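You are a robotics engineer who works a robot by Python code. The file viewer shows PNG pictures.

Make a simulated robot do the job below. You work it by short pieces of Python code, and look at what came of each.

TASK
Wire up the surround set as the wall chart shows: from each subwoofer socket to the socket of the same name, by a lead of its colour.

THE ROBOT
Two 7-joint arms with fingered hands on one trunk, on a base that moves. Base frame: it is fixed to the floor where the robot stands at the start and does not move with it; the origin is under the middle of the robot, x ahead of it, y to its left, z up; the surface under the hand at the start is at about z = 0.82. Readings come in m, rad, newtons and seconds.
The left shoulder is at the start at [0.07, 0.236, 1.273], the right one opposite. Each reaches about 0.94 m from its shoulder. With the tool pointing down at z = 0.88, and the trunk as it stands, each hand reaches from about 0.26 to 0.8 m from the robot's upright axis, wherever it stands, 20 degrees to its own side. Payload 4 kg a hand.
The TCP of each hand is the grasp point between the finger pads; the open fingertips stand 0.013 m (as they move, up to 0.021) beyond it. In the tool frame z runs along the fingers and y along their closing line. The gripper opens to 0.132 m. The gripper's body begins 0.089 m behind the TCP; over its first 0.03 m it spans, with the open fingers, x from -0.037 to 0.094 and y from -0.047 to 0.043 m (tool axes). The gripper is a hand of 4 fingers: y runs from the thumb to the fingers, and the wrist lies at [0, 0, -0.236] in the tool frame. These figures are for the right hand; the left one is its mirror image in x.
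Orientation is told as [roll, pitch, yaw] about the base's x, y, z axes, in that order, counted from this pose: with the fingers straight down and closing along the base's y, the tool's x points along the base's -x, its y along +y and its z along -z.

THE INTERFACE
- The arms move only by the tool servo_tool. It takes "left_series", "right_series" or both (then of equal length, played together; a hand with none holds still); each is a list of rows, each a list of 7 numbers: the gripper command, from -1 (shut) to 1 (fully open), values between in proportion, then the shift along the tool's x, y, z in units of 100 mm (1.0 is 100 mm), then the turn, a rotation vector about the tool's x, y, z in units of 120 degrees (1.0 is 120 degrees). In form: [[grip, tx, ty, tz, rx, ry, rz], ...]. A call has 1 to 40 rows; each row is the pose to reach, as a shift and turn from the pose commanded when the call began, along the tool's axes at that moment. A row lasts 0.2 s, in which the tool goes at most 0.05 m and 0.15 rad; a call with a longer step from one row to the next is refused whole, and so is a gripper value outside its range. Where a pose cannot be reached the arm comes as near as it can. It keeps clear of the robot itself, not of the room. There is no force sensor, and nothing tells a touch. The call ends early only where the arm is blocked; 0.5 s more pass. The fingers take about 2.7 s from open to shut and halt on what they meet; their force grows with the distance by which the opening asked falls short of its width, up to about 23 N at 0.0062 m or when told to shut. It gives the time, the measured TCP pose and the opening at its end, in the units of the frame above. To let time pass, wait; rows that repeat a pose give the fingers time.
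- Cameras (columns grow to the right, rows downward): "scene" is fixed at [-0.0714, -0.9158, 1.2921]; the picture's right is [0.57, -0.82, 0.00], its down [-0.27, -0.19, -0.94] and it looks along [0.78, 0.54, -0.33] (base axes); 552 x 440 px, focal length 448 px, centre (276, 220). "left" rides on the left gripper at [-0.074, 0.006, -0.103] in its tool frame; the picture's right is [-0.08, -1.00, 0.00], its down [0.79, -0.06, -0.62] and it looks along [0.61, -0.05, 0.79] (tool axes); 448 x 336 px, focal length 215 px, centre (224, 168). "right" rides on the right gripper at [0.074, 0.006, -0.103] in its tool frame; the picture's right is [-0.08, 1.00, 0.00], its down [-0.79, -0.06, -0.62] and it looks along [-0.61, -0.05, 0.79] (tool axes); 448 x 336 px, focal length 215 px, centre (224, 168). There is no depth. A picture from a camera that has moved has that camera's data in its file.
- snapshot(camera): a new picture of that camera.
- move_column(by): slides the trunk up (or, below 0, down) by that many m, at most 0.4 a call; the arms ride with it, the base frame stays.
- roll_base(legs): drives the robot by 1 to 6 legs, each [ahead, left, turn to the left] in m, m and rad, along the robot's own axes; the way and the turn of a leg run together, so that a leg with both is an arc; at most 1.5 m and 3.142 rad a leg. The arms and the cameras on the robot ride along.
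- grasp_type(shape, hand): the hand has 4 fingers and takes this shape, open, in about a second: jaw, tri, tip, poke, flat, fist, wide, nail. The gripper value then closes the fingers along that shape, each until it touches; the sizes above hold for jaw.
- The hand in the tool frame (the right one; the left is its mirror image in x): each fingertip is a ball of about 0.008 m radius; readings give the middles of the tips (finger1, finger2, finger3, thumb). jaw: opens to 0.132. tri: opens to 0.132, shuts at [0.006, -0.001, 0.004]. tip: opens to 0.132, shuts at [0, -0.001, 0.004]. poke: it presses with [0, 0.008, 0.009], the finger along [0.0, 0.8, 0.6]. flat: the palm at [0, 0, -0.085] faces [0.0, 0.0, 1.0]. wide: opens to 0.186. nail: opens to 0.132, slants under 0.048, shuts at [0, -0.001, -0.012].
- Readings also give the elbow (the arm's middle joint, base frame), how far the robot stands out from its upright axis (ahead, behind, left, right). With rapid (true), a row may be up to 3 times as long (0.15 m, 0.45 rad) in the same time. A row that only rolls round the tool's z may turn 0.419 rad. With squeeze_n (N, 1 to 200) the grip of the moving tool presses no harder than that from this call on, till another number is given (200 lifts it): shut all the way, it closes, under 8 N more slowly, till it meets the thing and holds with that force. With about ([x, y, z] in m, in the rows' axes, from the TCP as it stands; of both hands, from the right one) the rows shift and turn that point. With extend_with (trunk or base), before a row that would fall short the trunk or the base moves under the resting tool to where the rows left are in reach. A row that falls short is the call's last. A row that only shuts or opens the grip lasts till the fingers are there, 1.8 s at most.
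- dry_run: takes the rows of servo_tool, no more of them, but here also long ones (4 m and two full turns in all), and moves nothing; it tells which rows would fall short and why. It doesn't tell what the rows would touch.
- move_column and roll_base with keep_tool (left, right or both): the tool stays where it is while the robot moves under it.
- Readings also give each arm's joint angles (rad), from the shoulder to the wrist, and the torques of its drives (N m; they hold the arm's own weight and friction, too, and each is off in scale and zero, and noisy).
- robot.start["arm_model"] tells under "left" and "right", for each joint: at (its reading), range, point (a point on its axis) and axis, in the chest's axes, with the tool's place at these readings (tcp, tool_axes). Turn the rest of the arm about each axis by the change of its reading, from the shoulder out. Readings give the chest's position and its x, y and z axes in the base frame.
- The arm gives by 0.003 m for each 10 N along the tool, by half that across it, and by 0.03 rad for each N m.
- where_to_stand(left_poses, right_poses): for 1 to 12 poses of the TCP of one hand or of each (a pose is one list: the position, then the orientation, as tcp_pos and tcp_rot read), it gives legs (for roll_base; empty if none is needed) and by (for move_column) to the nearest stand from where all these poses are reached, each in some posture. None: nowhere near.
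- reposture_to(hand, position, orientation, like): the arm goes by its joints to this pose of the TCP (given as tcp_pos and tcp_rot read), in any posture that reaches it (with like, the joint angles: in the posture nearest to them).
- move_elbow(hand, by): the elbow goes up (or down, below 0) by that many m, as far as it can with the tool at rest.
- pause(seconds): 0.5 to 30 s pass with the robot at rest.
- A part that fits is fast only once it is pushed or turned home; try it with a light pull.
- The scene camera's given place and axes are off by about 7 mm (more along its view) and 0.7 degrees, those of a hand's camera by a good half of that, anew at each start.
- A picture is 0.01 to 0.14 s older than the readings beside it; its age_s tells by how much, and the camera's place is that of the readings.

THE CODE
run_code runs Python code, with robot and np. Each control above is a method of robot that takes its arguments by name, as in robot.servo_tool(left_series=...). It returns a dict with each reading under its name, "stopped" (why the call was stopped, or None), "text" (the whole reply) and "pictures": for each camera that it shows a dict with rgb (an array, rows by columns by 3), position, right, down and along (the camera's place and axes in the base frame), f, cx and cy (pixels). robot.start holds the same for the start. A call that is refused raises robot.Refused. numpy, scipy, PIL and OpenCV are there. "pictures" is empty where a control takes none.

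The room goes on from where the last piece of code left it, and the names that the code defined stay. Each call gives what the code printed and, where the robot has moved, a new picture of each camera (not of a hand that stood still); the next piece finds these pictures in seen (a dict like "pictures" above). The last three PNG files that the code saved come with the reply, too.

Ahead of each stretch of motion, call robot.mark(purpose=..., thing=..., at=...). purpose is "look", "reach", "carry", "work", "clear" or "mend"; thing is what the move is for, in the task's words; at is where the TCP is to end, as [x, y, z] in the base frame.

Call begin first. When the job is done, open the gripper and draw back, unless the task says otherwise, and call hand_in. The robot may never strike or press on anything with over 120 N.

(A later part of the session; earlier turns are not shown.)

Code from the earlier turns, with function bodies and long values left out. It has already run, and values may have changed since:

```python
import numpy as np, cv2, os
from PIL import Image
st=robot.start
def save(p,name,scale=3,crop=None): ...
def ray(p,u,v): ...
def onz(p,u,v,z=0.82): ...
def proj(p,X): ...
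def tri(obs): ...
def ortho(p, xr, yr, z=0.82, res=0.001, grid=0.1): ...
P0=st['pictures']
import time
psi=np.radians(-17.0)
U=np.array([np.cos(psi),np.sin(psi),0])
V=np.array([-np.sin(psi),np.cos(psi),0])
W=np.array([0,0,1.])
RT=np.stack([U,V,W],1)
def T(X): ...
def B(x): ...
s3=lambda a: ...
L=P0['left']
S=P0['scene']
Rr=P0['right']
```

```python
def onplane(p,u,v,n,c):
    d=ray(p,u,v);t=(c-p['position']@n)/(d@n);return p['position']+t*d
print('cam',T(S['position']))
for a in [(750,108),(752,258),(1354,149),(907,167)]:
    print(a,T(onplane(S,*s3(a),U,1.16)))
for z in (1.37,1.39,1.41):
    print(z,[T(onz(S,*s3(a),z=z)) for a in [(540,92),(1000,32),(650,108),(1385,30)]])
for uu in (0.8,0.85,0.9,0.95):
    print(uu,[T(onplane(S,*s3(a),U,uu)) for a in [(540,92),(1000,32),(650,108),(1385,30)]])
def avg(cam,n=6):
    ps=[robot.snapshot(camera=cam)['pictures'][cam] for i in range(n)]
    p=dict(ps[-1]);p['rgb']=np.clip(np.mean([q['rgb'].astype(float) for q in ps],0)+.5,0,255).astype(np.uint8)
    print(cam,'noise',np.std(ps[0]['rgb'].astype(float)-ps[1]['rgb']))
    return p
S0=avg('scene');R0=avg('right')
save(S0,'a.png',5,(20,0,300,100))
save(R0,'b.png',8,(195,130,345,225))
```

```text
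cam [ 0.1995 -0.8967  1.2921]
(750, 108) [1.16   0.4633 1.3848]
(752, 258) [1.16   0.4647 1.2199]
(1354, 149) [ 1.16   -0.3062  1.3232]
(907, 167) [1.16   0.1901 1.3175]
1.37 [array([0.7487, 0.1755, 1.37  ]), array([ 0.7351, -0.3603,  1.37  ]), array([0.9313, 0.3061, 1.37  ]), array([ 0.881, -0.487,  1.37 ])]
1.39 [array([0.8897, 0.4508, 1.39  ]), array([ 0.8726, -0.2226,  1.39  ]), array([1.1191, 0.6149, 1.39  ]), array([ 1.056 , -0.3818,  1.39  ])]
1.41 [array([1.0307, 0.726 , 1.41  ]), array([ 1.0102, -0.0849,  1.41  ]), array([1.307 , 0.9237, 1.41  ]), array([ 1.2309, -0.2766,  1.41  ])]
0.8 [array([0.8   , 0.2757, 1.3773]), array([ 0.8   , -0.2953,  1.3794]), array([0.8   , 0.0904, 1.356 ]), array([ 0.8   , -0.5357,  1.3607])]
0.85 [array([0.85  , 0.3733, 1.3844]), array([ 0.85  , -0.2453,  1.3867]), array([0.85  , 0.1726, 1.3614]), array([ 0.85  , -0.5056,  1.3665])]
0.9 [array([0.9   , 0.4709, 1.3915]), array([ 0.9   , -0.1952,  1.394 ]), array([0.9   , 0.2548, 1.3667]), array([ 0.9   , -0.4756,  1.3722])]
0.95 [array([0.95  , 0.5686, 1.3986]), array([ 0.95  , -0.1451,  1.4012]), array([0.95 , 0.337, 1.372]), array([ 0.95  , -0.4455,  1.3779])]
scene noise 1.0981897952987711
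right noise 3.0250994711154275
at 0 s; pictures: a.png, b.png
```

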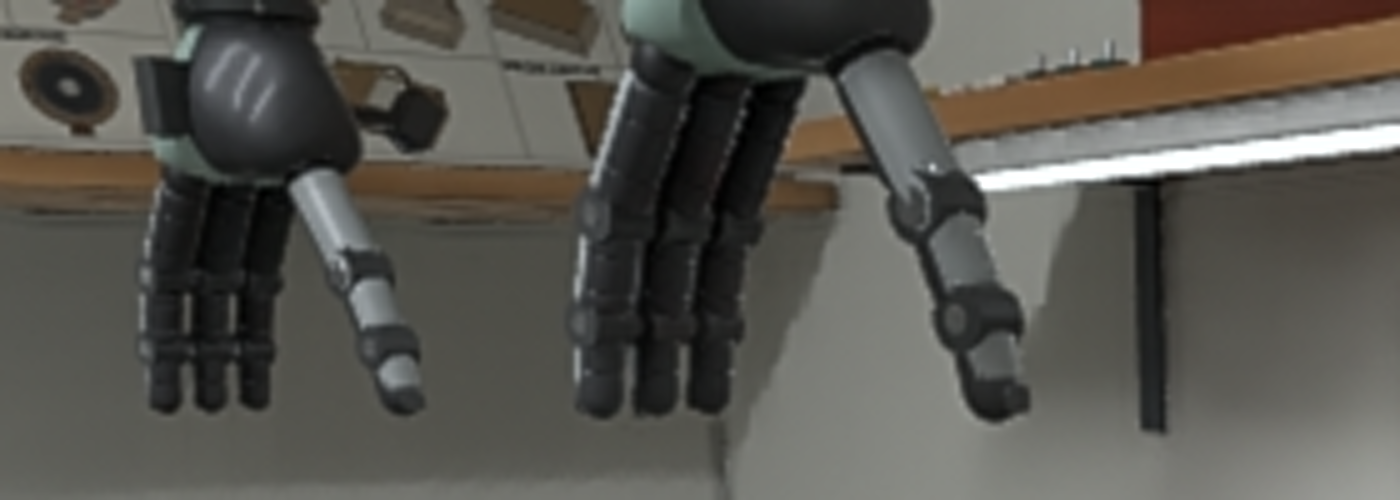

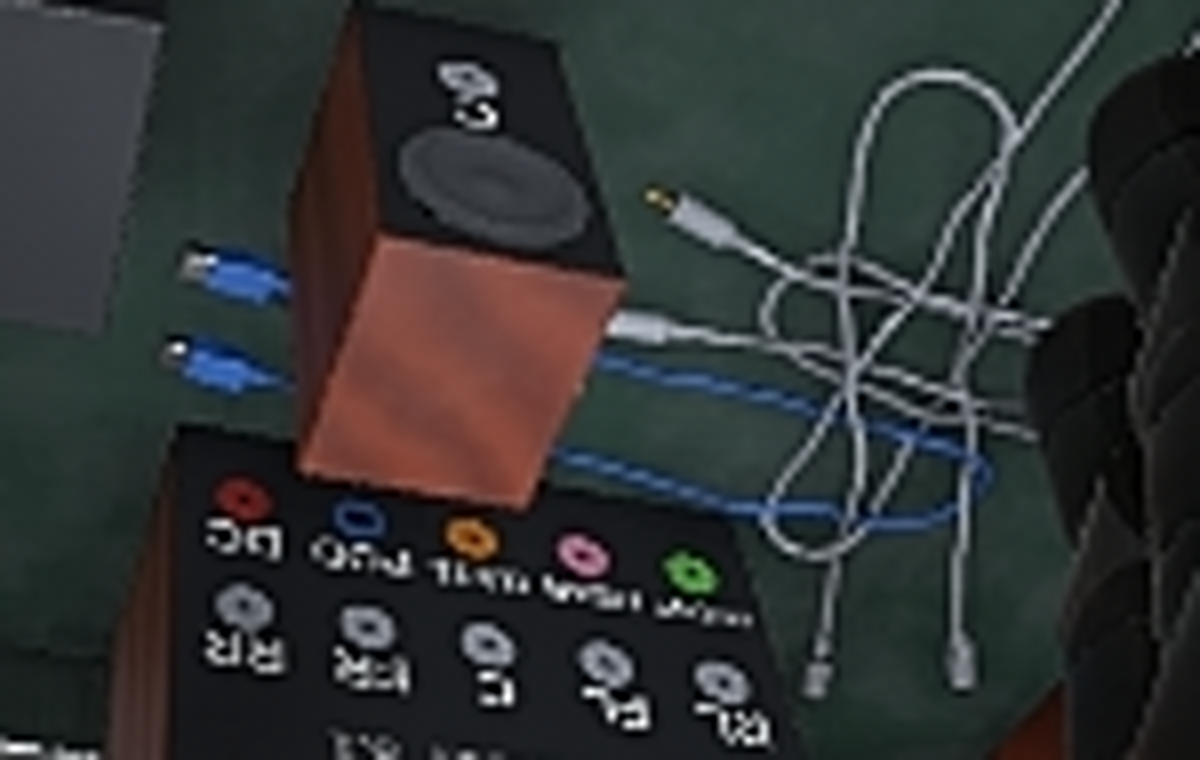

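```python
lib=r'''
import numpy as np, cv2
from PIL import Image
from scipy.spatial.transform import Rotation as Rot, Slerp
from scipy.optimize import least_squares
R0m=np.diag([-1.,1,-1]); ZT=0.815
rad=np.radians
def rpy2R(r): return Rot.from_euler('xyz',r).as_matrix()@R0m
def R2rpy(R): return Rot.from_matrix(R@R0m).as_euler('xyz')
ST={}
LOG=[]
def upd(r):
    for k,v in r.items():
        if k not in('pictures','text','arm_model'): ST[k]=v
    return r
def pose(h,r=None):
    "TCP pose in the table frame (u ahead, v left, z up)"
    r=r or ST
    return T(np.array(r[h+'_tcp_pos'])),RT.T@rpy2R(r[h+'_tcp_rot'])
def ori(h,yaw=0,th=20,phi=0,top=False,pitch=0):
    "tool axes (table frame): plug along yaw, hand leaning back by th, rolled to the left by phi; camera behind/under the plug unless top"
    R=R0m.copy()
    if (h=='left')!=top: R=Rot.from_euler('z',np.pi).as_matrix()@R
    R=Rot.from_euler('y',-rad(th)).as_matrix()@R
    R=Rot.from_euler('x',-rad(phi)).as_matrix()@R
    R=Rot.from_euler('y',-rad(pitch)).as_matrix()@R
    return Rot.from_euler('z',rad(yaw)).as_matrix()@R
def G(op): return float(np.clip(op/0.066-1,-1,1))
GRIP={'left':1.0,'right':1.0}
def plan(h,wps,v=0.04,w=0.135,n=None,rnd=0.04,start=None,ease=True):
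    "wps: (p,R[,grip]); a flowing path through them, corners rounded; gives poses"
    p0,R0=start or pose(h)
    P=[p0];Rs=[R0];gs=[GRIP[h]]
    for x in wps:
        P.append(np.array(x[0],float) if x[0] is not None else P[-1]);Rs.append(x[1] if x[1] is not None else Rs[-1]);gs.append(x[2] if len(x)>2 else gs[-1])
    P=np.array(P);RR=Rot.from_matrix(np.array(Rs))
    d=np.linalg.norm(np.diff(P,axis=0),axis=1);a=(RR[:-1].inv()*RR[1:]).magnitude()
    dur=np.maximum(np.maximum(d/v,a/w),1e-3);t=np.r_[0,np.cumsum(dur)]
    tt=np.linspace(0,t[-1],1200)
    PP=np.stack([np.interp(tt,t,P[:,i]) for i in range(3)],1)
    for k in range(1,len(P)-1):
        if d[k-1]<1e-6 or d[k]<1e-6: continue
        r=min(rnd,0.45*d[k-1],0.45*d[k]);ta=t[k]-dur[k-1]*r/d[k-1];tb=t[k]+dur[k]*r/d[k]
        A=P[k]+(P[k-1]-P[k])*r/d[k-1];C=P[k]+(P[k+1]-P[k])*r/d[k]
        m=(tt>ta)&(tt<tb);s=np.interp(tt[m],[ta,t[k],tb],[0,.5,1])[:,None]
        PP[m]=(1-s)**2*A+2*s*(1-s)*P[k]+s*s*C
    sl=Slerp(t,RR)
    N=n or int(np.ceil(t[-1]+(1.5 if ease and t[-1]>1.5 else 0)))
    while True:
        wv=np.ones(N)
        if ease and N>3: wv[0]=.55;wv[-1]=.3;wv[-2]=.7
        ts=np.minimum(np.cumsum(wv)/wv.sum()*t[-1],t[-1])
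        pp=np.stack([np.interp(ts,tt,PP[:,i]) for i in range(3)],1);rr=sl(ts)
        dp=np.linalg.norm(np.diff(np.vstack([p0,pp]),axis=0),axis=1).max()
        r2=Rot.concatenate([RR[:1],rr]);dr=(r2[:-1].inv()*r2[1:]).magnitude().max()
        if dp<0.0495 and dr<0.148: break
        N+=1
    return [(pp[i],rr[i].as_matrix(),float(np.interp(ts[i],t,gs))) for i in range(N)]
def rows(ps,p0,R0):
    return [[g]+list(R0.T@(p-p0)/0.1)+list(Rot.from_matrix(R0.T@R).as_rotvec()/(2*np.pi/3)) for p,R,g in ps]
def tolist(rs): return [[float(x) for x in r] for r in rs]
def dry(**kw):
    a={h+'_series':tolist(rows(ps,*pose(h))) for h,ps in kw.items()}
    n=max(len(x) for x in a.values())
    for k in a:
        a[k]=a[k]+[a[k][-1]]*(n-len(a[k]))
        if n>40: a[k]=[a[k][i] for i in np.round(np.linspace(0,n-1,40)).astype(int)]
    r=robot.dry_run(**a);return r['text']
def show(h):
    p,R=pose(h);print(h,'tcp',p,'z',R[:,2].round(3),'y',R[:,1].round(3),'open',ST[h+'_opening'],'q',np.round(ST[h+'_joint angles'],2),'elbow',T(ST[h+'_elbow']).round(2))
PICS=[]
def keep(r,tag=''):
    for c,p in r['pictures'].items():
        p=dict(p);p['cam']=c;p['tag']=tag;p['t']=ST.get('time')
        if c!='scene': p['pose']=pose(c);p['tips']=np.array(ST[c+'_fingertips'])
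        p['id']=len(PICS);PICS.append(p)
def go(left=None,right=None,quiet=False,**kw):
    d={h:ps for h,ps in(('left',left),('right',right)) if ps}
    n=max(len(x) for x in d.values())
    for h in d: d[h]=d[h]+[d[h][-1]]*(n-len(d[h]))
    ref={h:pose(h) for h in d}
    for i in range(0,n,40):
        r=upd(robot.servo_tool(**{h+'_series':tolist(rows(ps[i:i+40],*ref[h])) for h,ps in d.items()},**kw))
        for h in d: ref[h]=d[h][min(i+39,n-1)][:2];GRIP[h]=d[h][min(i+39,n-1)][2]
        if r['stopped']: print('STOPPED',r['stopped']);break
    for h in d:
        p,R=pose(h);e=p-d[h][-1][0];er=Rot.from_matrix(R@d[h][-1][1].T).as_rotvec()
        if not quiet: print('t',ST['time'],'rows',n,'err mm',(e*1000).round(1),'deg',np.degrees(er).round(2));show(h)
    LOG.append(r['text'])
    return r
def snap(c,n=4,tag=''):
    rs=[robot.snapshot(camera=c) for i in range(n)]
    ps=[r['pictures'][c] for r in rs]
    p=dict(ps[-1]);p['rgb']=np.clip(np.mean([q['rgb'].astype(float) for q in ps],0)+.5,0,255).astype(np.uint8)
    keep({'pictures':{c:p}},tag);return PICS[-1]
def mark(purpose,thing,at): robot.mark(purpose=purpose,thing=thing,at=[float(x) for x in B(at)])
'''
open('lib1.py','w').write(lib);exec(lib)
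upd(robot.start)
for c,p in (('scene',S0),('right',R0),('left',P0['left'])): keep({'pictures':{c:p}},'start')
show('left');show('right')
print(robot.snapshot(camera='scene').keys())
for sgn in (1,-1):
    pl=plan('left',[((0.45,0.30,1.22),ori('left',17-180+sgn*82,10)),((0.40,0.36,1.15),ori('left',0,10))])
    print(sgn,len(pl),dry(left=pl))
for sgn in (1,-1):
    pl=plan('right',[((0.55,-0.05,1.15),ori('right',sgn*90,0)),((0.60,0.12,0.95),ori('right',sgn*178,20))])
    print(sgn,len(pl),dry(right=pl))
```

```text
left tcp [0.5165 0.2342 1.2742] z [-0.002  0.001 -1.   ] y [-0.292  0.956  0.002] open 0.1316 q [ 2.62 -0.01 -2.47  1.34 -1.03  1.21 -1.96] elbow [0.19 0.28 1.56]
right tcp [ 0.541  -0.2285  1.2819] z [-0.001 -0.    -1.   ] y [-0.292  0.956  0.   ] open 0.1318 q [-0.18  2.56  0.4   1.73 -1.44  0.96  0.53] elbow [ 0.26 -0.36  1.56]
dict_keys(['stopped', 'text', 'taken', 'pictures'])
1 23 every row is in reach
left fingertips at the last pose, as now bent (base frame): [[0.445, 0.164, 1.142], [0.467, 0.157, 1.146], [0.488, 0.15, 1.15], [0.51, 0.301, 1.147]]
-1 28 left hand would fall short: row 10, 11, 12, 13, 14, 15, 16, 17, 18, 19, 20, 21, 22, 23, 24, 25 (row 10: joint 3, 7 at its end (1 is at the shoulder); short by 0.009 m and 0.122 rad; another posture of the arm reaches the last pose; with extend_with the robot looks for a place from which the rows are in reach)
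left fingertips at the last pose, as now bent (base frame): [[0.445, 0.164, 1.142], [0.467, 0.157, 1.146], [0.488, 0.15, 1.15], [0.51, 0.301, 1.147]]
1 23 right hand would fall short: row 14, 15, 16, 17, 18, 19, 20, 21, 22, 23 (row 14: joint 2, 5 at its end (1 is at the shoulder); short by 0.023 m and 0.14 rad; another posture of the arm reaches the last pose; with extend_with the robot looks for a place from which the rows are in reach)
right fingertips at the last pose, as now bent (base frame): [[0.603, -0.135, 0.938], [0.583, -0.128, 0.946], [0.562, -0.121, 0.954], [0.631, 0.013, 0.947]]
-1 27 right hand would fall short: row 16, 17, 18, 19, 20, 21, 22, 23, 24, 25, 26, 27 (row 16: joint 2, 5, 7 at its end (1 is at the shoulder); short by 0.024 m and 0.157 rad; another posture of the arm reaches the last pose; with extend_with the robot looks for a place from which the rows are in reach)
right fingertips at the last pose, as now bent (base frame): [[0.608, -0.135, 0.938], [0.588, -0.13, 0.946], [0.567, -0.124, 0.954], [0.626, 0.014, 0.947]]
at 0 s; pictures: scene
```

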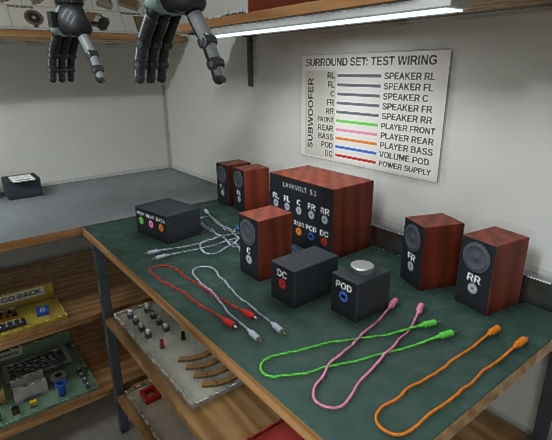

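```python
lib2=r'''
AM=robot.start['arm_model']
def _rot(ax,a):
    x,y,z=ax;c=np.cos(a);s=np.sin(a);C=1-c
    return np.array([[c+x*x*C,x*y*C-z*s,x*z*C+y*s],[y*x*C+z*s,c+y*y*C,y*z*C-x*s],[z*x*C-y*s,z*y*C+x*s,c+z*z*C]])
for h in AM:
    m=AM[h];m['A']=np.array(m['axis']);m['A']/=np.linalg.norm(m['A'],axis=1)[:,None];m['P']=np.array(m['point']);m['Rg']=np.array(m['range']);m['q0']=np.array(m['at'])
    m['R0']=Rot.from_matrix(np.array(m['tool_axes']).T).as_matrix()
def chest():
    return T(np.array(ST['chest position'])),RT.T@np.array(ST['chest axes']).T
def stand(u,v,hd=0,z=1.273): return np.array([u,v,z]),Rot.from_euler('z',rad(hd)).as_matrix()
def fk(h,q,ch):
    m=AM[h];R=ch[1].copy();t=ch[0].copy();pts=[];axs=[]
    for i in range(7):
        p=R@m['P'][i]+t;a=R@m['A'][i];pts.append(p);axs.append(a)
        Q=_rot(a,q[i]-m['q0'][i]);R=Q@R;t=Q@(t-p)+p
    return R@np.array(m['tcp'])+t,R@m['R0'],np.array(pts),np.array(axs)
def ik(h,p,R,q,ch,it=80,null=0.0):
    m=AM[h];q=np.array(q,float);lo,hi=m['Rg'].T
    for k in range(it):
        pp,RR,pts,axs=fk(h,q,ch)
        e=np.r_[p-pp,0.3*Rot.from_matrix(R@RR.T).as_rotvec()]
        if np.linalg.norm(e)<2e-4 and (null==0 or k>it//2): break
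        J=np.vstack([np.cross(axs,pp-pts).T,0.3*axs.T])
        for rep in range(2):
            Ji=J.T@np.linalg.inv(J@J.T+1e-4*np.eye(6));dq=Ji@e
            if null and k<=it//2:
                x=(q-(lo+hi)/2)/((hi-lo)/2);dq+=(np.eye(7)-Ji@J)@(-null*x**5)
            bl=((q<=lo+1e-4)&(dq<0))|((q>=hi-1e-4)&(dq>0))
            if not bl.any(): break
            J=J.copy();J[:,bl]=0
        s=np.abs(dq).max()
        if s>0.3: dq*=0.3/s
        q=np.clip(q+dq,lo,hi)
    pp,RR,pts,axs=fk(h,q,ch)
    return q,np.linalg.norm(np.r_[p-pp,0.3*Rot.from_matrix(R@RR.T).as_rotvec()]),pts
def margin(h,q):
    lo,hi=AM[h]['Rg'].T;return np.minimum(q-lo,hi-q).min()
def sols(h,p,R,ch,n=14,seed=0):
    rs=np.random.RandomState(seed);lo,hi=AM[h]['Rg'].T;out=[]
    for i in range(n):
        q,e,pts=ik(h,np.array(p,float),R,lo+(hi-lo)*rs.uniform(.15,.85,7),ch,it=70,null=0.5)
        if e<1e-3 and not any(np.abs(q-o[1]).max()<0.35 for o in out): out.append((margin(h,q),q,pts[3]))
    return sorted(out,key=lambda x:-x[0])
'''
open('lib2.py','w').write(lib2);exec(lib2)
for h in('left','right'):
    p,R,pts,axs=fk(h,ST[h+'_joint angles'],chest());print(p-pose(h)[0],np.abs(R-pose(h)[1]).max())
ch=stand(0.21,-0.03)
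t0=time.time()
for nm,h,p,R in [('g2 pick','right',(0.624,0.131,0.823),ori('right',180,20)),('g2 pickL','left',(0.624,0.131,0.823),ori('left',180,20)),('C','right',(0.73,-0.096,0.857),ori('right',0,20)),('BASS','right',(0.945,-0.027,0.857),ori('right',0,20)),('BASS L','left',(0.945,-0.027,0.857),ori('left',0,20)),('DC','right',(0.945,-0.127,0.857),ori('right',0,20,-42)),('POD L','left',(0.945,-0.077,0.857),ori('left',0,18,28)),('blue','right',(0.89,-0.22,0.823),ori('right',-98,20)),('red','left',(0.645,-0.247,0.823),ori('left',-81,20)),('red R','right',(0.6,-0.247,0.823),ori('right',-81,20)),('player','left',(0.65,0.28,0.85),ori('left',12,20))]:
    print(nm,h)
    for m,q,e in sols(h,p,R,ch)[:3]: print('   %.2f'%m,q.round(2),e.round(2))
print(time.time()-t0)
```

```text
[-0.0043 -0.0006  0.0019] 0.003530742855584262
[-0.0045 -0.0002  0.001 ] 0.003370305665487623
g2 pick right
g2 pickL left
   0.27 [ 1.57  0.47 -2.08  1.68 -1.2   0.28 -1.97] [0.6  0.34 1.26]
C right
   0.28 [ 1.54  0.36 -1.92  1.85 -1.18 -0.47  1.45] [ 0.61 -0.36  1.25]
   0.25 [ 0.18  0.06 -0.48  1.93 -0.11 -1.76 -0.97] [ 0.37 -0.27  0.94]
   0.23 [ 0.27  0.17 -0.7   1.92  0.44 -1.77 -1.28] [ 0.39 -0.3   0.95]
BASS right
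   0.31 [ 1.12 -0.09 -0.81  0.59 -0.99 -0.99  0.02] [ 0.6  -0.21  1.14]
   0.28 [ 0.94 -0.12 -0.51  0.77 -0.7  -1.28 -0.4 ] [ 0.57 -0.21  1.09]
   0.26 [ 1.35 -0.14 -1.53  0.47 -1.1  -0.34  0.51] [ 0.61 -0.18  1.2 ]
BASS L left
   0.32 [ 1.12 -0.08 -0.81  0.6  -1.   -0.99  0.03] [0.6  0.15 1.14]
   0.29 [ 0.94 -0.12 -0.51  0.77 -0.71 -1.28 -0.4 ] [0.57 0.15 1.09]
   0.28 [ 1.35 -0.13 -1.53  0.49 -1.11 -0.35  0.52] [0.61 0.13 1.2 ]
DC right
   0.79 [ 1.2   0.51 -1.48  0.98 -0.67  0.28  0.59] [ 0.57 -0.41  1.16]
   0.41 [ 0.96  0.37 -0.75  0.82 -1.05 -0.1   0.11] [ 0.56 -0.37  1.1 ]
   0.32 [ 0.79 -0.03  0.42  0.77 -1.14 -1.05 -0.62] [ 0.54 -0.27  1.05]
POD L left
   0.49 [ 1.3   0.09 -1.54  0.75 -0.84  0.02  0.66] [0.61 0.21 1.18]
   0.40 [ 1.04  0.   -0.7   0.65 -1.   -0.56  0.06] [0.59 0.19 1.12]
   0.32 [ 0.92 -0.09 -0.31  0.7  -0.92 -0.88 -0.26] [0.57 0.17 1.09]
blue right
   0.29 [ 0.91 -0.02 -0.34  0.68 -0.53 -1.71  0.88] [ 0.57 -0.25  1.09]
   0.27 [ 0.86 -0.03 -0.48  0.77  0.18 -1.74  0.28] [ 0.56 -0.24  1.07]
   0.20 [ 1.02 -0.2  -0.43  0.36  0.94 -1.52 -0.43] [ 0.58 -0.18  1.12]
red left
   0.29 [ 1.21 -0.11 -1.63  1.33 -1.1  -0.33 -0.1 ] [0.6  0.14 1.15]
red R right
player left
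   0.27 [-0.18  0.2  -0.04  2.24  0.51 -1.74 -1.75] [0.25 0.27 0.93]
   0.21 [ 1.07  1.16 -1.44  2.2  -1.26 -0.67  1.13] [0.43 0.51 1.2 ]
   0.01 [ 0.03 -0.39  0.63  2.22 -0.93 -1.78 -1.18] [0.31 0.09 0.95]
3.6807749271392822
at 0 s; pictures: none, as the robot has not moved
```

```python
def best(h,p,R,ch,seeds=([1.3,0.4,-1.6,1.3,-1.0,-0.2,0.7],[1.6,0.5,-2.0,1.5,-1.1,0.3,-1.9],[1.6,0.5,-2.0,1.5,-1.1,0.3,2.5],[0.6,0.1,-0.5,1.4,-0.3,-1.6,0])):
    o=[]
    for s in seeds:
        q,e,pts=ik(h,np.array(p,float),R,s,ch,it=60,null=0.5)
        o.append((margin(h,q) if e<1e-3 else -e*10,q,pts[3]))
    return max(o,key=lambda x:x[0])
tasks=[('g2','right',(0.624,0.131,0.823),ori('right',180,20)),('g2L','left',(0.624,0.131,0.823),ori('left',180,20)),('C','right',(0.73,-0.096,0.857),ori('right',0,20)),('CL','left',(0.73,-0.096,0.857),ori('left',0,20,30)),('BASS','right',(0.945,-0.027,0.857),ori('right',0,20)),('PODL','left',(0.945,-0.077,0.857),ori('left',0,18,28)),('blue','right',(0.89,-0.22,0.823),ori('right',-98,20)),('blueL','left',(0.89,-0.22,0.823),ori('left',-98,20)),('redL','left',(0.645,-0.247,0.823),ori('left',-81,20)),('redR','right',(0.6,-0.247,0.823),ori('right',-81,20)),('playL','left',(0.65,0.28,0.85),ori('left',12,20)),('FR','right',(0.99,-0.35,0.857),ori('right',-20,20)),('RL','left',(1.0,0.44,0.857),ori('left',0,20)),('g4L','left',(0.872,0.02,0.823),ori('left',-95,20)),('g5R','left',(0.915,0.395,0.823),ori('left',80,20))]
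print(' '*22,' '.join('%6s'%t[0] for t in tasks))
for u in (0.12,0.21):
  for v in (-0.12,0.0):
    for z in (1.2,1.273,1.35,1.43):
        ch=stand(u,v,0,z)
        print('%5.2f %5.2f %5.2f     '%(u,v,z),' '.join('%6.2f'%best(h,p,R,ch)[0] for nm,h,p,R in tasks))
```

```text
g2    g2L      C     CL   BASS   PODL   blue  blueL   redL   redR  playL     FR     RL    g4L    g5R
 0.12 -0.12  1.20       -0.92   0.20   0.27   0.56  -0.60   0.24  -0.53  -0.64   0.42   0.05   0.25  -0.31  -1.05  -0.01  -0.50
 0.12 -0.12  1.27       -1.00   0.24   0.29   0.65  -0.70  -0.17  -0.71  -0.82   0.43   0.08   0.40  -0.46  -1.20  -0.20  -0.68
 0.12 -0.12  1.35       -1.15   0.29   0.38   0.77  -0.94  -0.42  -0.96  -1.06   0.44   0.13   0.57  -0.68  -1.41  -0.48  -0.94
 0.12 -0.12  1.43       -1.30   0.32   0.45   0.84  -1.27  -0.76  -1.29  -1.37   0.33   0.34   0.77  -0.99  -1.71  -0.81  -1.27
 0.12  0.00  1.20       -0.19   0.26   0.29   0.54  -0.14  -0.25  -0.27  -1.33   0.12   0.10   0.22  -0.34  -0.61  -0.15  -0.25
 0.12  0.00  1.27       -0.24   0.27   0.33   0.63  -0.28  -0.43  -0.43  -1.40   0.08   0.10   0.30  -0.49  -0.77  -0.33  -0.45
 0.12  0.00  1.35       -0.36   0.29   0.48   0.65  -0.51  -0.67  -0.72  -1.54   0.00   0.19   0.48  -0.73  -0.98  -0.57  -0.71
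 0.12  0.00  1.43       -0.53   0.28   0.63   0.56  -0.84  -1.00  -1.04  -1.83  -0.45   0.40   0.74  -1.03  -1.28  -0.93  -1.04
 0.21 -0.12  1.20       -0.50   0.19   0.28   0.49   0.08   0.53   0.13   0.07   0.43   0.02   0.22   0.52  -0.25   0.34   0.45
 0.21 -0.12  1.27       -0.57   0.22   0.26   0.60   0.05   0.59   0.21  -0.05   0.43   0.01   0.39   0.56  -0.40   0.37   0.51
 0.21 -0.12  1.35       -0.96   0.27   0.44   0.76  -0.52   0.59  -0.21  -0.35   0.47   0.06   0.53   0.47  -0.64   0.42  -0.15
 0.21 -0.12  1.43       -1.11   0.34   0.53   0.96  -0.56   0.14  -0.56  -0.68   0.50   0.28   0.73  -0.24  -0.96  -0.07  -0.53
 0.21  0.00  1.20        0.13   0.27   0.27   0.50   0.27   0.47   0.08  -0.44   0.20  -0.07   0.16   0.62   0.47   0.36   0.27
 0.21  0.00  1.27        0.09   0.28   0.28   0.60   0.35   0.40   0.42  -0.82   0.20   0.00   0.25   0.63   0.36   0.41   0.48
 0.21  0.00  1.35        0.00   0.29   0.46   0.76   0.33   0.22   0.38  -0.97   0.18   0.16   0.42   0.43  -0.18   0.27   0.45
 0.21  0.00  1.43       -0.09   0.33   0.71   0.70  -0.07  -0.26  -0.30  -1.21   0.11   0.37   0.66  -0.26  -0.53  -0.22  -0.30
at 0 s; pictures: none, as the robot has not moved
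```

```python
ch=chest()
def rel2tab(p,R):  # pose given for the later stand, expressed for the robot as it stands now
    c1=stand(0.21,-0.04);return ch[0]+ch[1]@(c1[1].T@(np.array(p)-c1[0])),ch[1]@c1[1].T@R
pR,RR_=rel2tab((0.64,-0.36,1.10),ori('right',-20,15))
s=sols('right',pR,RR_,ch);[print(round(m,2),q.round(2),e.round(2)) for m,q,e in s]
qt=[x for x in s if x[1][1]<1.5 and x[1][2]<-1][0][1]
q0=np.array(ST['right_joint angles'])
for f in np.linspace(0,1,7):
    p,R,pts,_=fk('right',q0+(qt-q0)*f,ch);print(p.round(2),pts[3].round(2),pts[5].round(2))
pL,RL_=rel2tab((0.61,0.14,1.06),ori('left',180,10))
print(dry(left=plan('left',[(pL,RL_,G(0.045))])))
```

```text
0.15 [-0.31  2.28  0.49  2.37 -1.1   0.25  1.56] [ 0.3  -0.42  1.49]
0.04 [ 2.52  1.07 -2.21  2.35 -1.43  0.19  1.53] [ 0.34 -0.45  1.42]
[ 0.54 -0.23  1.28] [ 0.26 -0.36  1.56] [ 0.54 -0.23  1.52]
[ 0.5  -0.37  1.26] [ 0.18 -0.46  1.51] [ 0.47 -0.4   1.49]
[ 0.48 -0.39  1.17] [ 0.15 -0.53  1.4 ] [ 0.45 -0.47  1.39]
[ 0.48 -0.31  1.1 ] [ 0.19 -0.55  1.31] [ 0.47 -0.42  1.3 ]
[ 0.49 -0.22  1.07] [ 0.27 -0.53  1.28] [ 0.49 -0.32  1.28]
[ 0.49 -0.16  1.07] [ 0.33 -0.49  1.32] [ 0.48 -0.22  1.3 ]
[ 0.51 -0.18  1.1 ] [ 0.34 -0.45  1.42] [ 0.45 -0.18  1.33]
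every row is in reach
left fingertips at the last pose, as now bent (base frame): [[0.424, 0.252, 1.05], [0.401, 0.252, 1.054], [0.378, 0.252, 1.058], [0.401, 0.102, 1.055]]
at 0 s; pictures: scene
```

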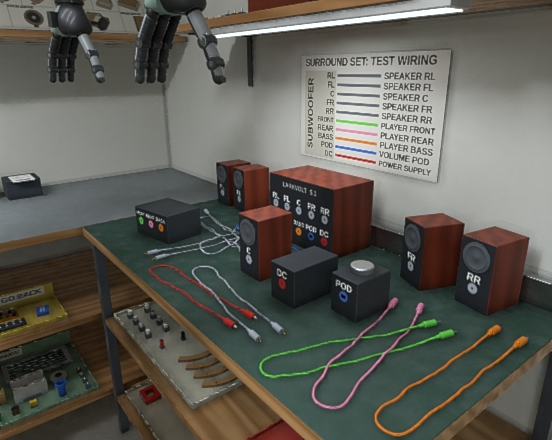

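```python
pR,RR_=rel2tab((0.72,-0.34,1.07),ori('right',-10,22,-12))
s=sols('right',pR,RR_,ch);[print(round(m,2),q.round(2),e.round(2)) for m,q,e in s]
qt=[x for x in s if x[1][1]<1.5 and x[1][2]<-1][0][1]
mark('reach','grey lead, plug near the front edge',(0.61,0.14,1.06))
r=upd(robot.grasp_type(shape='tip',hand='left'));print(r['left_fingertips'],r['left_opening'])
r=go(left=plan('left',[(pL,RL_,G(0.04))]));print(r['left_fingertips'])
mark('reach','blue lead',(0.72,-0.34,1.07))
r=upd(robot.reposture_to(hand='right',position=[float(x) for x in B(pR)],orientation=[float(x) for x in R2rpy(RT@RR_)],like=[float(x) for x in qt]));print(r['stopped']);show('right')
mark('reach','grey lead, plug near the front edge',(0.61,0.14,1.06))
r=upd(robot.roll_base(legs=[[0.2025,-0.069,-0.298]]));print(r['text'])
show('left');show('right');print(chest())
```

```text
0.29 [-0.47  2.15  0.46  2.22 -0.86  0.06  1.27] [ 0.33 -0.44  1.44]
0.15 [ 1.97  1.23 -1.75  2.19 -1.31 -0.04  1.19] [ 0.36 -0.47  1.32]
0.01 [ 2.44 -0.39  2.34  2.22  0.99  0.04  1.72] [ 0.32 -0.03  1.51]
[[-0.0228, 0.1008, -0.01], [-0.0006, 0.074, 0.0044], [0.0228, 0.1, -0.0098], [0.0005, -0.0765, 0.0034]] 0.1317
t 4.0 rows 9 err mm [-1.1  2.7  1.1] deg [-0.06 -0.24  0.07]
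left tcp [0.3315 0.2901 1.0599] z [-0.165 -0.052 -0.985] y [-0.293  0.956 -0.001] open 0.0402 q [ 2.36  0.6  -2.24  2.17 -1.1   0.6  -1.69] elbow [0.16 0.48 1.47]
[[-0.0232, 0.0992, -0.0088], [-0.0001, 0.0271, 0.0045], [0.0238, 0.0983, -0.0089], [0.0002, -0.0305, 0.0045]]
None
right tcp [ 0.5781 -0.1387  1.0669] z [ 0.346  0.236 -0.908] y [-0.118  0.971  0.208] open 0.1318 q [ 1.87  1.25 -1.62  2.21 -1.36 -0.05  1.19] elbow [ 0.36 -0.47  1.31]
time: 11.7
left_tcp_pos: [0.624, -0.0376, 1.0595]
left_tcp_rot: [0.001, 0.176, -0.284]
left_opening: 0.0397
left_shape: tip
left_fingertips: [[-0.0232, 0.0992, -0.0088], [-0.0001, 0.0271, 0.0045], [0.0238, 0.0983, -0.0089], [0.0002, -0.0305, 0.0045]]
left_joint angles: [2.358, 0.595, -2.243, 2.166, -1.094, 0.599, -1.693]
left_joint torques: [15.43, -1.3, 5.79, -5.58, 0.04, 0.25, 0.19]
left_elbow: [0.5838, 0.2142, 1.4744]
right_tcp_pos: [0.5943, -0.5297, 1.066]
right_tcp_rot: [0.226, -0.367, -0.541]
right_opening: 0.1318
right_shape: jaw
right_fingertips: [[0.0222, 0.0743, 0.0046], [0.0, 0.0732, 0.0049], [-0.0229, 0.0737, 0.0042], [0.0004, -0.0757, 0.0042]]
right_joint angles: [1.871, 1.244, -1.625, 2.204, -1.358, -0.052, 1.187]
right_joint torques: [13.23, -2.9, 8.85, -0.71, 0.65, -0.26, 0.09]
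right_elbow: [0.2284, -0.6851, 1.3152]
trunk travel left (down, up): [-0.753, 0.187]
robot x, y, heading: [0.1863, -0.0927, -0.281]
stands out: [0.561, 0.288, 0.488, 0.627]
chest position: [0.1917, -0.098, 1.273]
chest axes: [[0.9597, -0.2808, -0.0045], [0.2808, 0.9598, 0.0014], [0.0039, -0.0026, 1.0]]
left tcp [0.6077 0.1465 1.0595] z [-0.175 -0.001 -0.985] y [-0.013  1.     0.001] open 0.0397 q [ 2.36  0.6  -2.24  2.17 -1.09  0.6  -1.69] elbow [0.5  0.38 1.47]
right tcp [ 0.7232 -0.3328  1.066 ] z [ 0.394  0.133 -0.91 ] y [0.158 0.965 0.209] open 0.1318 q [ 1.87  1.24 -1.62  2.2  -1.36 -0.05  1.19] elbow [ 0.42 -0.59  1.32]
(array([ 0.212 , -0.0377,  1.273 ]), array([[ 0.9999, -0.0121,  0.0045],
       [ 0.0121,  1.    , -0.0013],
       [-0.0045,  0.0014,  1.    ]]))
at 12 s; pictures: scene, right, left
```

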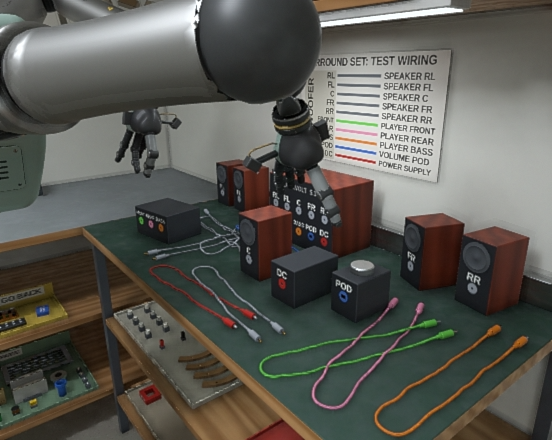

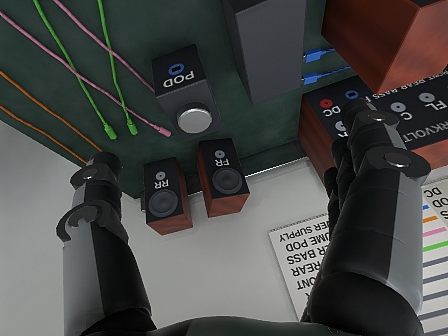

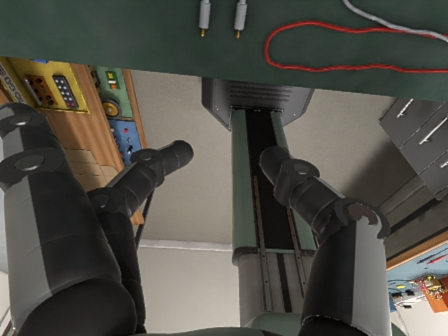

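```python
lib3=r'''
CAL={'left':np.zeros(6),'right':np.zeros(6),'scene':np.zeros(6)}
def cam(p,cal=None):
    "camera place and axes (columns right,down,along) in the table frame, with my calibration"
    c=CAL[p['cam']] if cal is None else cal
    M=RT.T@np.stack([p['right'],p['down'],p['along']],1)
    u,s,vt=np.linalg.svd(M);M=u@vt
    return T(p['position'])+M@c[:3],M@Rot.from_rotvec(c[3:]).as_matrix()
def pj(p,X,cal=None):
    o,M=cam(p,cal);Y=(np.asarray(X,float)-o)@M
    return np.stack([p['cx']-OFF+p['f']*Y[...,0]/Y[...,2],p['cy']-OFF+p['f']*Y[...,1]/Y[...,2]],-1)
OFF=0.5
def bp(p,x,y,n=(0,0,1),c=0.823):
    o,M=cam(p);d=M@np.array([(x-p['cx']+OFF)/p['f'],(y-p['cy']+OFF)/p['f'],1]);n=np.array(n,float)
    return o+d*(c-o@n)/(d@n)
def warp(p,O,ex,ey,hw,hh,res):
    "view of the plane through O; ex to the right, ey up"
    xs=np.arange(-round(hw/res),round(hw/res)+1)*res;ys=np.arange(round(hh/res),-round(hh/res)-1,-1)*res
    P=np.array(O)+xs[None,:,None]*np.array(ex)+ys[:,None,None]*np.array(ey)
    uv=pj(p,P).astype(np.float32);o,M=cam(p)
    im=cv2.remap(p['rgb'],uv[...,0],uv[...,1],cv2.INTER_CUBIC);im[((P-o)@M[:,2])<=0]=0
    return im
def gam(im,g=0.75): return (255*(im/255.)**g).astype(np.uint8)
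def top(p,u,v,hu=0.05,hv=0.05,z=0.823,res=None,grid=0.01,g=0.8):
    res=res or max(hu,hv)/300
    im=gam(warp(p,(u,v,z),(0,-1,0),(1,0,0),hv,hu,res),g);H,Wd=im.shape[:2]
    if grid:
        us=np.arange(np.ceil((u-hu)/grid)*grid,u+hu,grid);vs=np.arange(np.ceil((v-hv)/grid)*grid,v+hv,grid)
        for i,a in enumerate(us):
            r=int(round((H-1)/2-(a-u)/res));cv2.putText(im,'%.2f'%a,(0,r+4),0,0.38,(255,255,0),1)
            for b in vs: cv2.circle(im,(int(round((Wd-1)/2-(b-v)/res)),r),1,(255,255,0),-1)
        for b in vs: cv2.putText(im,'%.2f'%b,(int(round((Wd-1)/2-(b-v)/res))-15,11),0,0.38,(255,255,0),1)
    return im
def out(*ims,name='a.png'):
    H=max(i.shape[0] for i in ims)
    Image.fromarray(np.hstack([np.pad(i,((0,H-i.shape[0]),(0,4),(0,0))) for i in ims])).save(name)
def zoom(p,X,r=40,s=6,g=0.75,pts=None,flip=False):
    c=pj(p,X) if len(X)==3 else np.array(X);x0,y0=int(c[0]-r),int(c[1]-r)
    im=np.pad(p['rgb'],((600,600),(600,600),(0,0)))[y0+600:y0+600+2*r,x0+600:x0+600+2*r]
    im=gam(cv2.resize(np.ascontiguousarray(im),None,fx=s,fy=s,interpolation=cv2.INTER_CUBIC),g)
    if pts is not None:
        for q in pj(p,np.array(pts).reshape(-1,3)): cv2.circle(im,(int(round((q[0]-x0+.5)*s-.5)),int(round((q[1]-y0+.5)*s-.5))),1,(0,255,255),-1)
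    return im[::-1,::-1].copy() if flip else im
'''
open('lib3.py','w').write(lib3);exec(lib3)
pl=snap('left',4,'over g2');pr=snap('right',4,'rest');print(pl['id'],pr['id'])
out(top(pl,0.62,0.155,0.05,0.06),top(pr,0.90,-0.15,0.05,0.06))
```

```text
3 4
at 12 s; pictures: a.png
```

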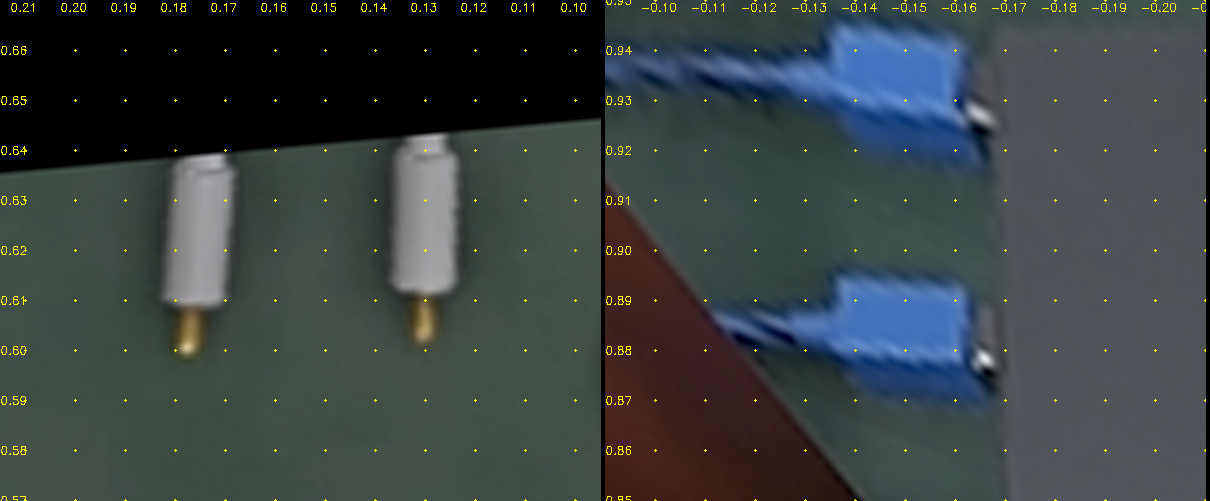

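```python
PC=np.array([0,-0.0015,0.0045])
def at(pc,R,*g): return (np.array(pc,float)-R@PC,R)+g
def pinch(h): p,R=pose(h);return p+R@PC
Rg=ori('left',179,25)
mark('reach','grey lead, plug near the front edge',(0.6345,0.13,0.826))
r=go(left=plan('left',[at((0.6345,0.13,0.862),Rg,G(0.03))]))
print(r['left_fingertips'])
pl2=snap('left',4,'pre g2')
out(top(pl2,0.62,0.155,0.05,0.06,z=0.821),zoom(pl2,(0.62,0.15,0.821),50,5),zoom(pl,(0.62,0.15,0.821),35,7))
```

```text
t 13.5 rows 7 err mm [-2.4  1.1 -0.6] deg [ 0.05  0.04 -0.24]
left tcp [0.634  0.1326 0.8655] z [-0.423  0.01  -0.906] y [0.022 1.    0.001] open 0.0308 q [ 1.76  0.38 -2.26  1.65 -1.11  0.53 -1.99] elbow [0.6  0.31 1.32]
[[-0.0228, 0.1028, -0.011], [-0.0006, 0.0228, 0.0049], [0.0238, 0.0983, -0.0089], [-0.0006, -0.0245, 0.0033]]
at 14 s; pictures: scene, left, a.png
```

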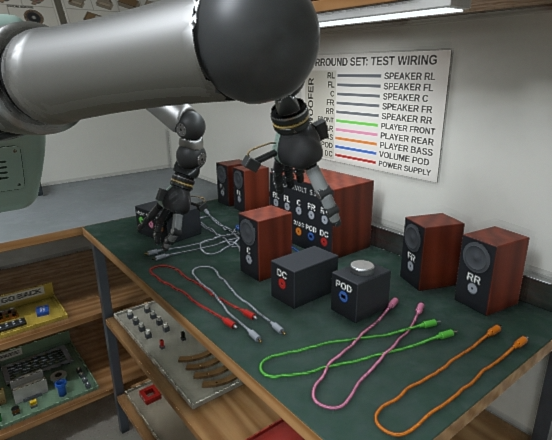

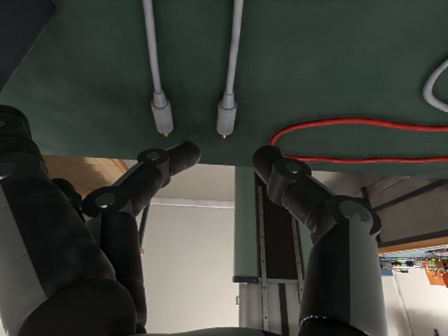

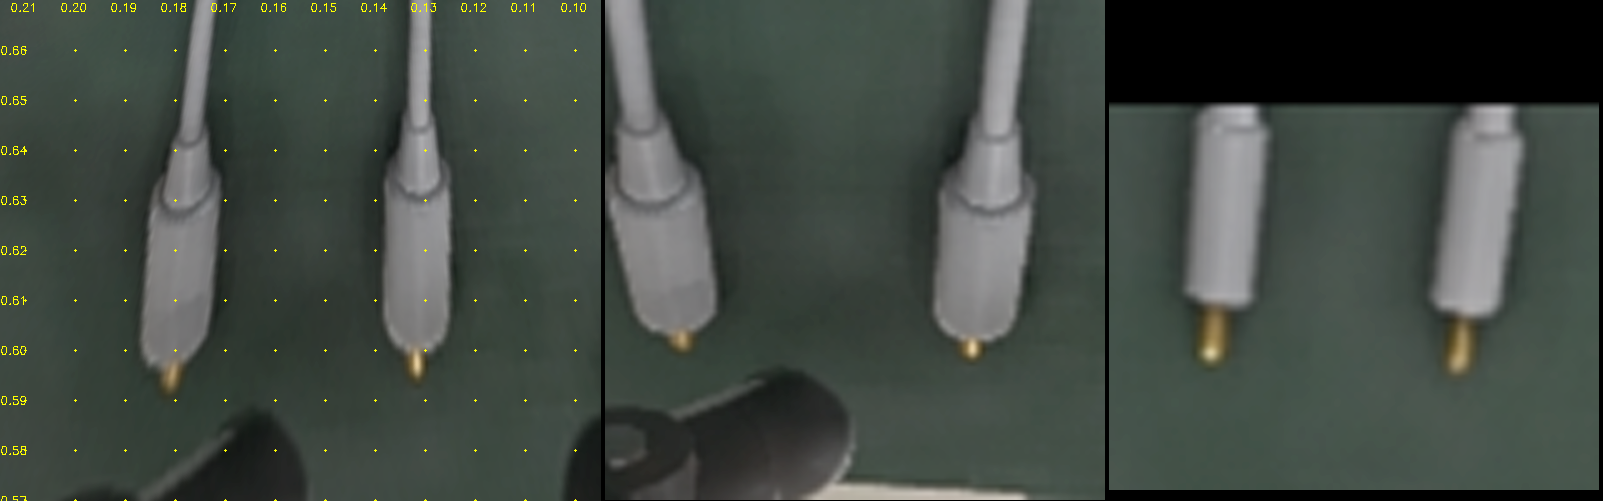

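```python
lib4=r'''
from scipy.ndimage import map_coordinates, gaussian_filter1d
from scipy.spatial import ConvexHull
WCOL=dict(grey=(.33,.33,.33),red=(1,-.6,-.3),green=(-.1,1,-.6),pink=(1,-.3,.2),orange=(1,0,-.8),blue=(-.5,0,1))
DIM={'grey':dict(rb=.00625,Lb=.028,rp=.0018,Lp=.011,r1=.0042,r2=.0027,Lr=.010)}
def axdir(yaw,pit): return np.array([np.cos(yaw)*np.cos(pit),np.sin(yaw)*np.cos(pit),np.sin(pit)])
def frame(x):
    a=axdir(x[3],x[4]);l=np.array([-np.sin(x[3]),np.cos(x[3]),0]);w=np.cross(a,l)
    if len(x)>5: l,w=l*np.cos(x[5])+w*np.sin(x[5]),w*np.cos(x[5])-l*np.sin(x[5])
    return a,l,w
ANG=np.linspace(0,2*np.pi,32,endpoint=False)
def parts(x,D):
    a,l,w=frame(x);c=np.array(x[:3]);ring=lambda s,r:c+s*a+r*(np.cos(ANG)[:,None]*l+np.sin(ANG)[:,None]*w)
    rect=lambda s,y,z:c+s*a+np.array([[1,1],[1,-1],[-1,-1],[-1,1]])@np.array([y*l,z*w])
    rel=np.vstack([ring(-D['Lb'],D['r1']),ring(-D['Lb']-D['Lr'],D['r2'])])
    if 'hw' in D: return [np.vstack([rect(0,D['hw'],D['hh']),rect(-D['Lb'],D['hw'],D['hh'])]),rel,np.vstack([rect(0,D['pw'],D['ph']),rect(D['Lp'],D['pw'],D['ph'])])]
    return [np.vstack([ring(0,D['rb']),ring(-D['Lb'],D['rb'])]),rel,np.vstack([ring(0,D['rp']),ring(D['Lp']-.001,D['rp']),ring(D['Lp'],D['rp']*.5)])]
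def hulls(p,x,D,cal=None):
    o=[]
    for P in parts(x,D):
        q=pj(p,P,cal);o.append(q[ConvexHull(q).vertices])
    return o
def sdf(H,q):
    e=np.roll(H,-1,0)-H;n=np.stack([e[:,1],-e[:,0]],1);n/=np.linalg.norm(n,axis=1)[:,None]+1e-12
    return ((q[:,None,:]-H[None])*n[None]).sum(-1).max(1)
def outline(H,step=1.0):
    e=np.roll(H,-1,0)-H;L=np.linalg.norm(e,axis=1);c=np.r_[0,np.cumsum(L)];s=np.arange(step/2,c[-1],step);i=np.searchsorted(c,s)-1
    t=e[i]/L[i,None];return H[i]+t*(s-c[i])[:,None],np.stack([t[:,1],-t[:,0]],1)
def edges(p,x,D,col,rng,thr=8):
    Hs=hulls(p,x,D);I=p['rgb'].astype(float)@np.array(WCOL[col]);res=[]
    a,l,w=frame(x);cord=pj(p,[np.array(x[:3])-a*(D['Lb']+D['Lr'])])[0]
    o,M=cam(p);rr=D['r2']*p['f']/np.linalg.norm(x[:3]-o)
    for k in (0,1):
        q,n=outline(Hs[k]);ok=sdf(Hs[1-k],q)>1.5
        if k==0: ok&=sdf(Hs[2],q)>1.0
        else:
            ax=pj(p,[np.array(x[:3])-a*D['Lb']])[0]-cord;ax/=np.linalg.norm(ax)+1e-9;ok&=(n@ax>-0.55)
        q,n=q[ok],n[ok];ts=np.arange(-rng-1,rng+1.01,.25)
        S=q[:,None]+ts[None,:,None]*n[:,None]
        pr=map_coordinates(I,[S[...,1],S[...,0]],order=1,mode='nearest');g=-gaussian_filter1d(pr,2.0,axis=1,order=1,mode='nearest')*4
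        j=(g[:,4:-4]*(1-0.3*(ts[4:-4]/rng)**2)).argmax(1)+4;ii=np.arange(len(q));g0,g1,g2=g[ii,j-1],g[ii,j],g[ii,j+1]
        t=ts[j]+.25*np.clip(.5*(g0-g2)/np.minimum(g0-2*g1+g2,-1e-6),-1,1)
        Hh,Ww=I.shape;good=(g1>thr)&(q[:,0]>2)&(q[:,1]>2)&(q[:,0]<Ww-3)&(q[:,1]<Hh-3)
        res.append((q+t[:,None]*n)[good])
    return res
def fitplug(views,x0,col,D=None,free=(),prior=None,rngs=(5,3,2,1.5),pf=None,verbose=True):
    "x = body front centre (3), yaw, pitch[, roll]; prior: sigmas about x0"
    D=dict(D or DIM[col]);x0=np.array(x0,float);n=len(x0);z=np.r_[x0,[D[k] for k in free]];sg=np.array(prior if prior is not None else [.02,.02,.02,.5,.3,.3][:n])
    for rng in rngs:
        E=[edges(p,z[:n],D,col,rng) for p in views]
        def f(z):
            DD=dict(D,**dict(zip(free,z[n:])));r=[]
            for p,e in zip(views,E):
                Hs=hulls(p,z[:n],DD);r+=[sdf(Hs[k],e[k]) for k in (0,1) if len(e[k])]
            r=np.concatenate(r);s=0.25*rng if rng>2 else 0.35
            r=np.sign(r)*np.sqrt(s*s*np.log1p((r/s)**2))/0.6
            return np.r_[r,(z[:n]-x0)/sg,pf(z[:n]) if pf else []]
        so=least_squares(f,z,x_scale=np.r_[[.001]*3,[.05]*(n-3),[.001]*len(free)],diff_step=None,max_nfev=25);z=so.x;D.update(zip(free,z[n:]))
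    if verbose:
        sd=np.sqrt(np.diag(np.linalg.inv(so.jac.T@so.jac)))
        rr=[np.concatenate([sdf(H,e) for H,e in zip(hulls(p,z[:n],D),ee) if len(e)]) for p,ee in zip(views,E)]
        print('plug front',z[:3],'yaw,pitch',np.degrees(z[3:n]).round(1),'sd mm',(sd[:3]*1e3).round(2),np.degrees(sd[3:n]).round(1),'n',[len(r) for r in rr],'mad',[round(float(np.median(np.abs(r))),2) for r in rr],{k:round(D[k]*1e3,2) for k in free})
    return z[:n],D
def zplug(p,x,D,r=32,s=7,pts=None,g=0.75):
    a,l,w=frame(x);X=np.array(x[:3])-a*D['Lb']/2;c=pj(p,X);x0,y0=int(c[0]-r),int(c[1]-r);im=zoom(p,X,r,s,g,pts)
    for H in hulls(p,x,D):
        for q in outline(H,1.5)[0]: cv2.circle(im,(int(round((q[0]-x0+.5)*s-.5)),int(round((q[1]-y0+.5)*s-.5))),1,(255,0,255),-1)
    return im
'''
open('lib4.py','w').write(lib4);exec(lib4)
xB,D=fitplug([pl,pl2],[0.6115,0.131,0.823,rad(179),0],'grey',free=('rb','Lb','r1','r2'))
xA,D2=fitplug([pl,pl2],[0.609,0.177,0.823,rad(176),0],'grey',free=('rb','Lb','r1','r2'))
p,R=pl2['pose'];tips=p+pl2['tips']@R.T
def ball(c,p,r=.008):
    o,M=cam(p);d=(c-o)/np.linalg.norm(c-o);e1=np.cross(d,M[:,1]);e1/=np.linalg.norm(e1);e2=np.cross(d,e1);return c+r*(np.cos(ANG)[:,None]*e1+np.sin(ANG)[:,None]*e2)
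out(zplug(pl,xB,D,24,9),zplug(pl2,xB,D),zoom(pl2,(tips[1]+tips[3])/2,60,5,0.5,np.vstack([ball(tips[1],pl2),ball(tips[3],pl2)])))
```

```text
plug front [0.6135 0.132  0.8254] yaw,pitch [179.    4.7] sd mm [0.58 0.1  0.56] [0.3 2.3] n [54, 88] mad [1.17, 0.11] {'rb': np.float64(6.24), 'Lb': np.float64(24.15), 'r1': np.float64(3.86), 'r2': np.float64(3.11)}
plug front [0.6195 0.1754 0.8315] yaw,pitch [174.1  -5.5] sd mm [0.71 0.23 0.58] [0.9 2.8] n [45, 86] mad [0.16, 0.1] {'rb': np.float64(5.71), 'Lb': np.float64(26.21), 'r1': np.float64(-3.36), 'r2': np.float64(2.91)}
at 14 s; pictures: a.png
```

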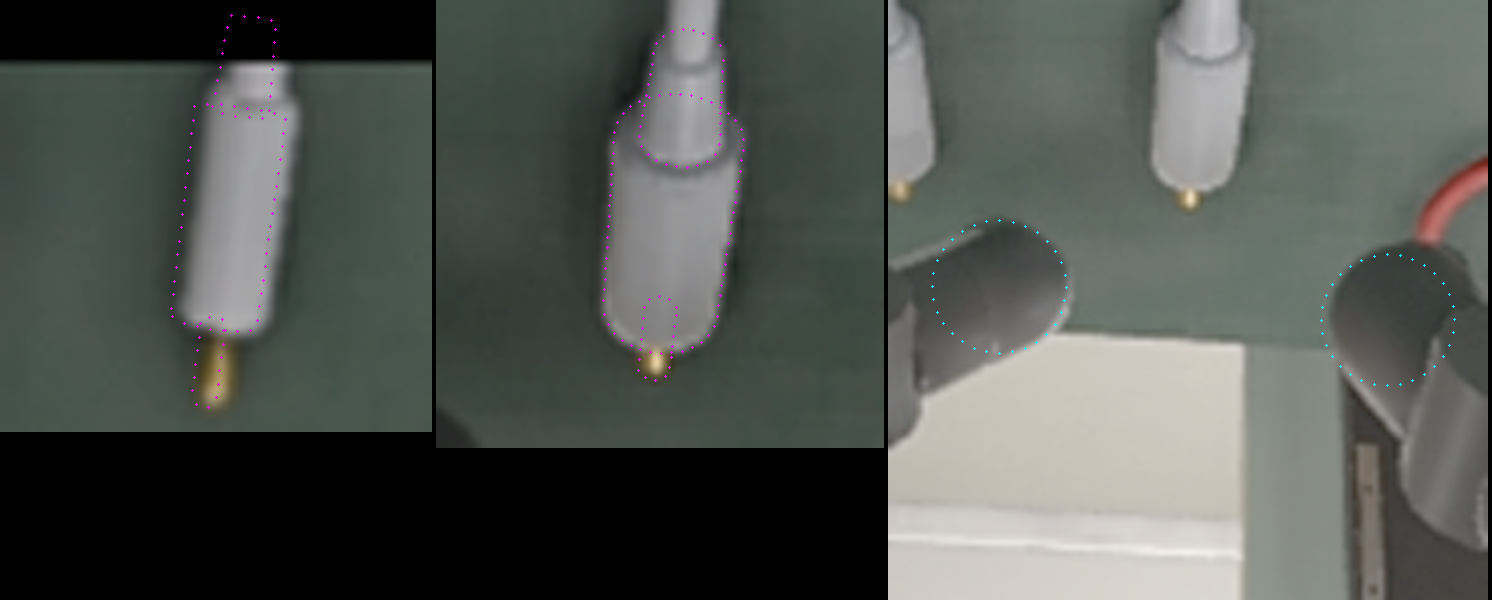

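```python
D=dict(DIM['grey'],rb=.0062,Lb=.026,r1=.0039,r2=.003,Lr=.010)
E={}
for nm,x0 in (('B',[0.6125,0.131,0.826,rad(179),0]),('A',[0.6105,0.177,0.826,rad(176),0])):
    for p in (pl,pl2):
        x,_=fitplug([p],x0,'grey',D,prior=[.02,.02,.0002,.3,.002],free=('Lb','rb'))
        E[nm,p['id']]=edges(p,x,_,'grey',1.5)
def f(z):
    cal=z[:6];DD=dict(D,rb=z[6],Lb=z[7],r1=z[8],r2=z[9]);r=[cal[:3]/.003,cal[3:]/.005]
    for k,nm in enumerate('BA'):
        x=np.r_[z[11+3*k:13+3*k],z[10],z[13+3*k],0]
        for p in (pl,pl2):
            Hs=hulls(p,x,DD,cal);r+=[sdf(H,e)/0.6 for H,e in zip(Hs,E[nm,p['id']]) if len(e)]
    # finger balls seen in pl2: offsets of the seen outline from the predicted one
    for t,off in ((tips[1],(0.6,0.0)),(tips[3],(0.6,-1.2))):
        r.append((pj(pl2,t,cal)-pj(pl2,t,np.zeros(6))-off)/0.8)
    return np.concatenate(r)
z0=np.r_[np.zeros(6),.0062,.026,.0039,.003,.826,.6125,.131,rad(179),.6105,.177,rad(176)]
so=least_squares(f,z0,loss='soft_l1',x_scale=.001);sd=np.sqrt(np.diag(np.linalg.inv(so.jac.T@so.jac)));print(so.x,sd,np.std(so.fun))
```

```text
plug front [0.6139 0.1305 0.826 ] yaw,pitch [178.9  -0. ] sd mm [0.39 0.24 0.2 ] [0.9 0.1] n [53] mad [0.1] {'Lb': np.float64(24.72), 'rb': np.float64(5.85)}
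plug front [0.6146 0.1321 0.826 ] yaw,pitch [179.2   0. ] sd mm [0.45 0.1  0.2 ] [0.3 0.1] n [87] mad [0.12] {'Lb': np.float64(25.46), 'rb': np.float64(6.14)}
plug front [0.6113 0.1761 0.826 ] yaw,pitch [175.4  -0. ] sd mm [0.4  0.24 0.2 ] [1.7 0.1] n [55] mad [0.08] {'Lb': np.float64(110.59), 'rb': np.float64(5.74)}
plug front [0.6122 0.1777 0.826 ] yaw,pitch [175.7  -0. ] sd mm [0.43 0.13 0.2 ] [0.3 0.1] n [87] mad [0.1] {'Lb': np.float64(25.4), 'rb': np.float64(6.14)}
[ 0.0004  0.0012  0.0002  0.0073 -0.0053 -0.0055  0.006   0.0251  0.0037  0.0031  0.827   0.6157  0.1327  3.1251  0.6129  0.1781  3.0654] [0.0009 0.0008 0.0016 0.0032 0.0066 0.005  0.     0.0004 0.0005 0.0001 0.0009 0.0014 0.0004 0.0093 0.0015 0.0004 0.0092] 0.4004594970078085
at 14 s; pictures: none, as the robot has not moved
```

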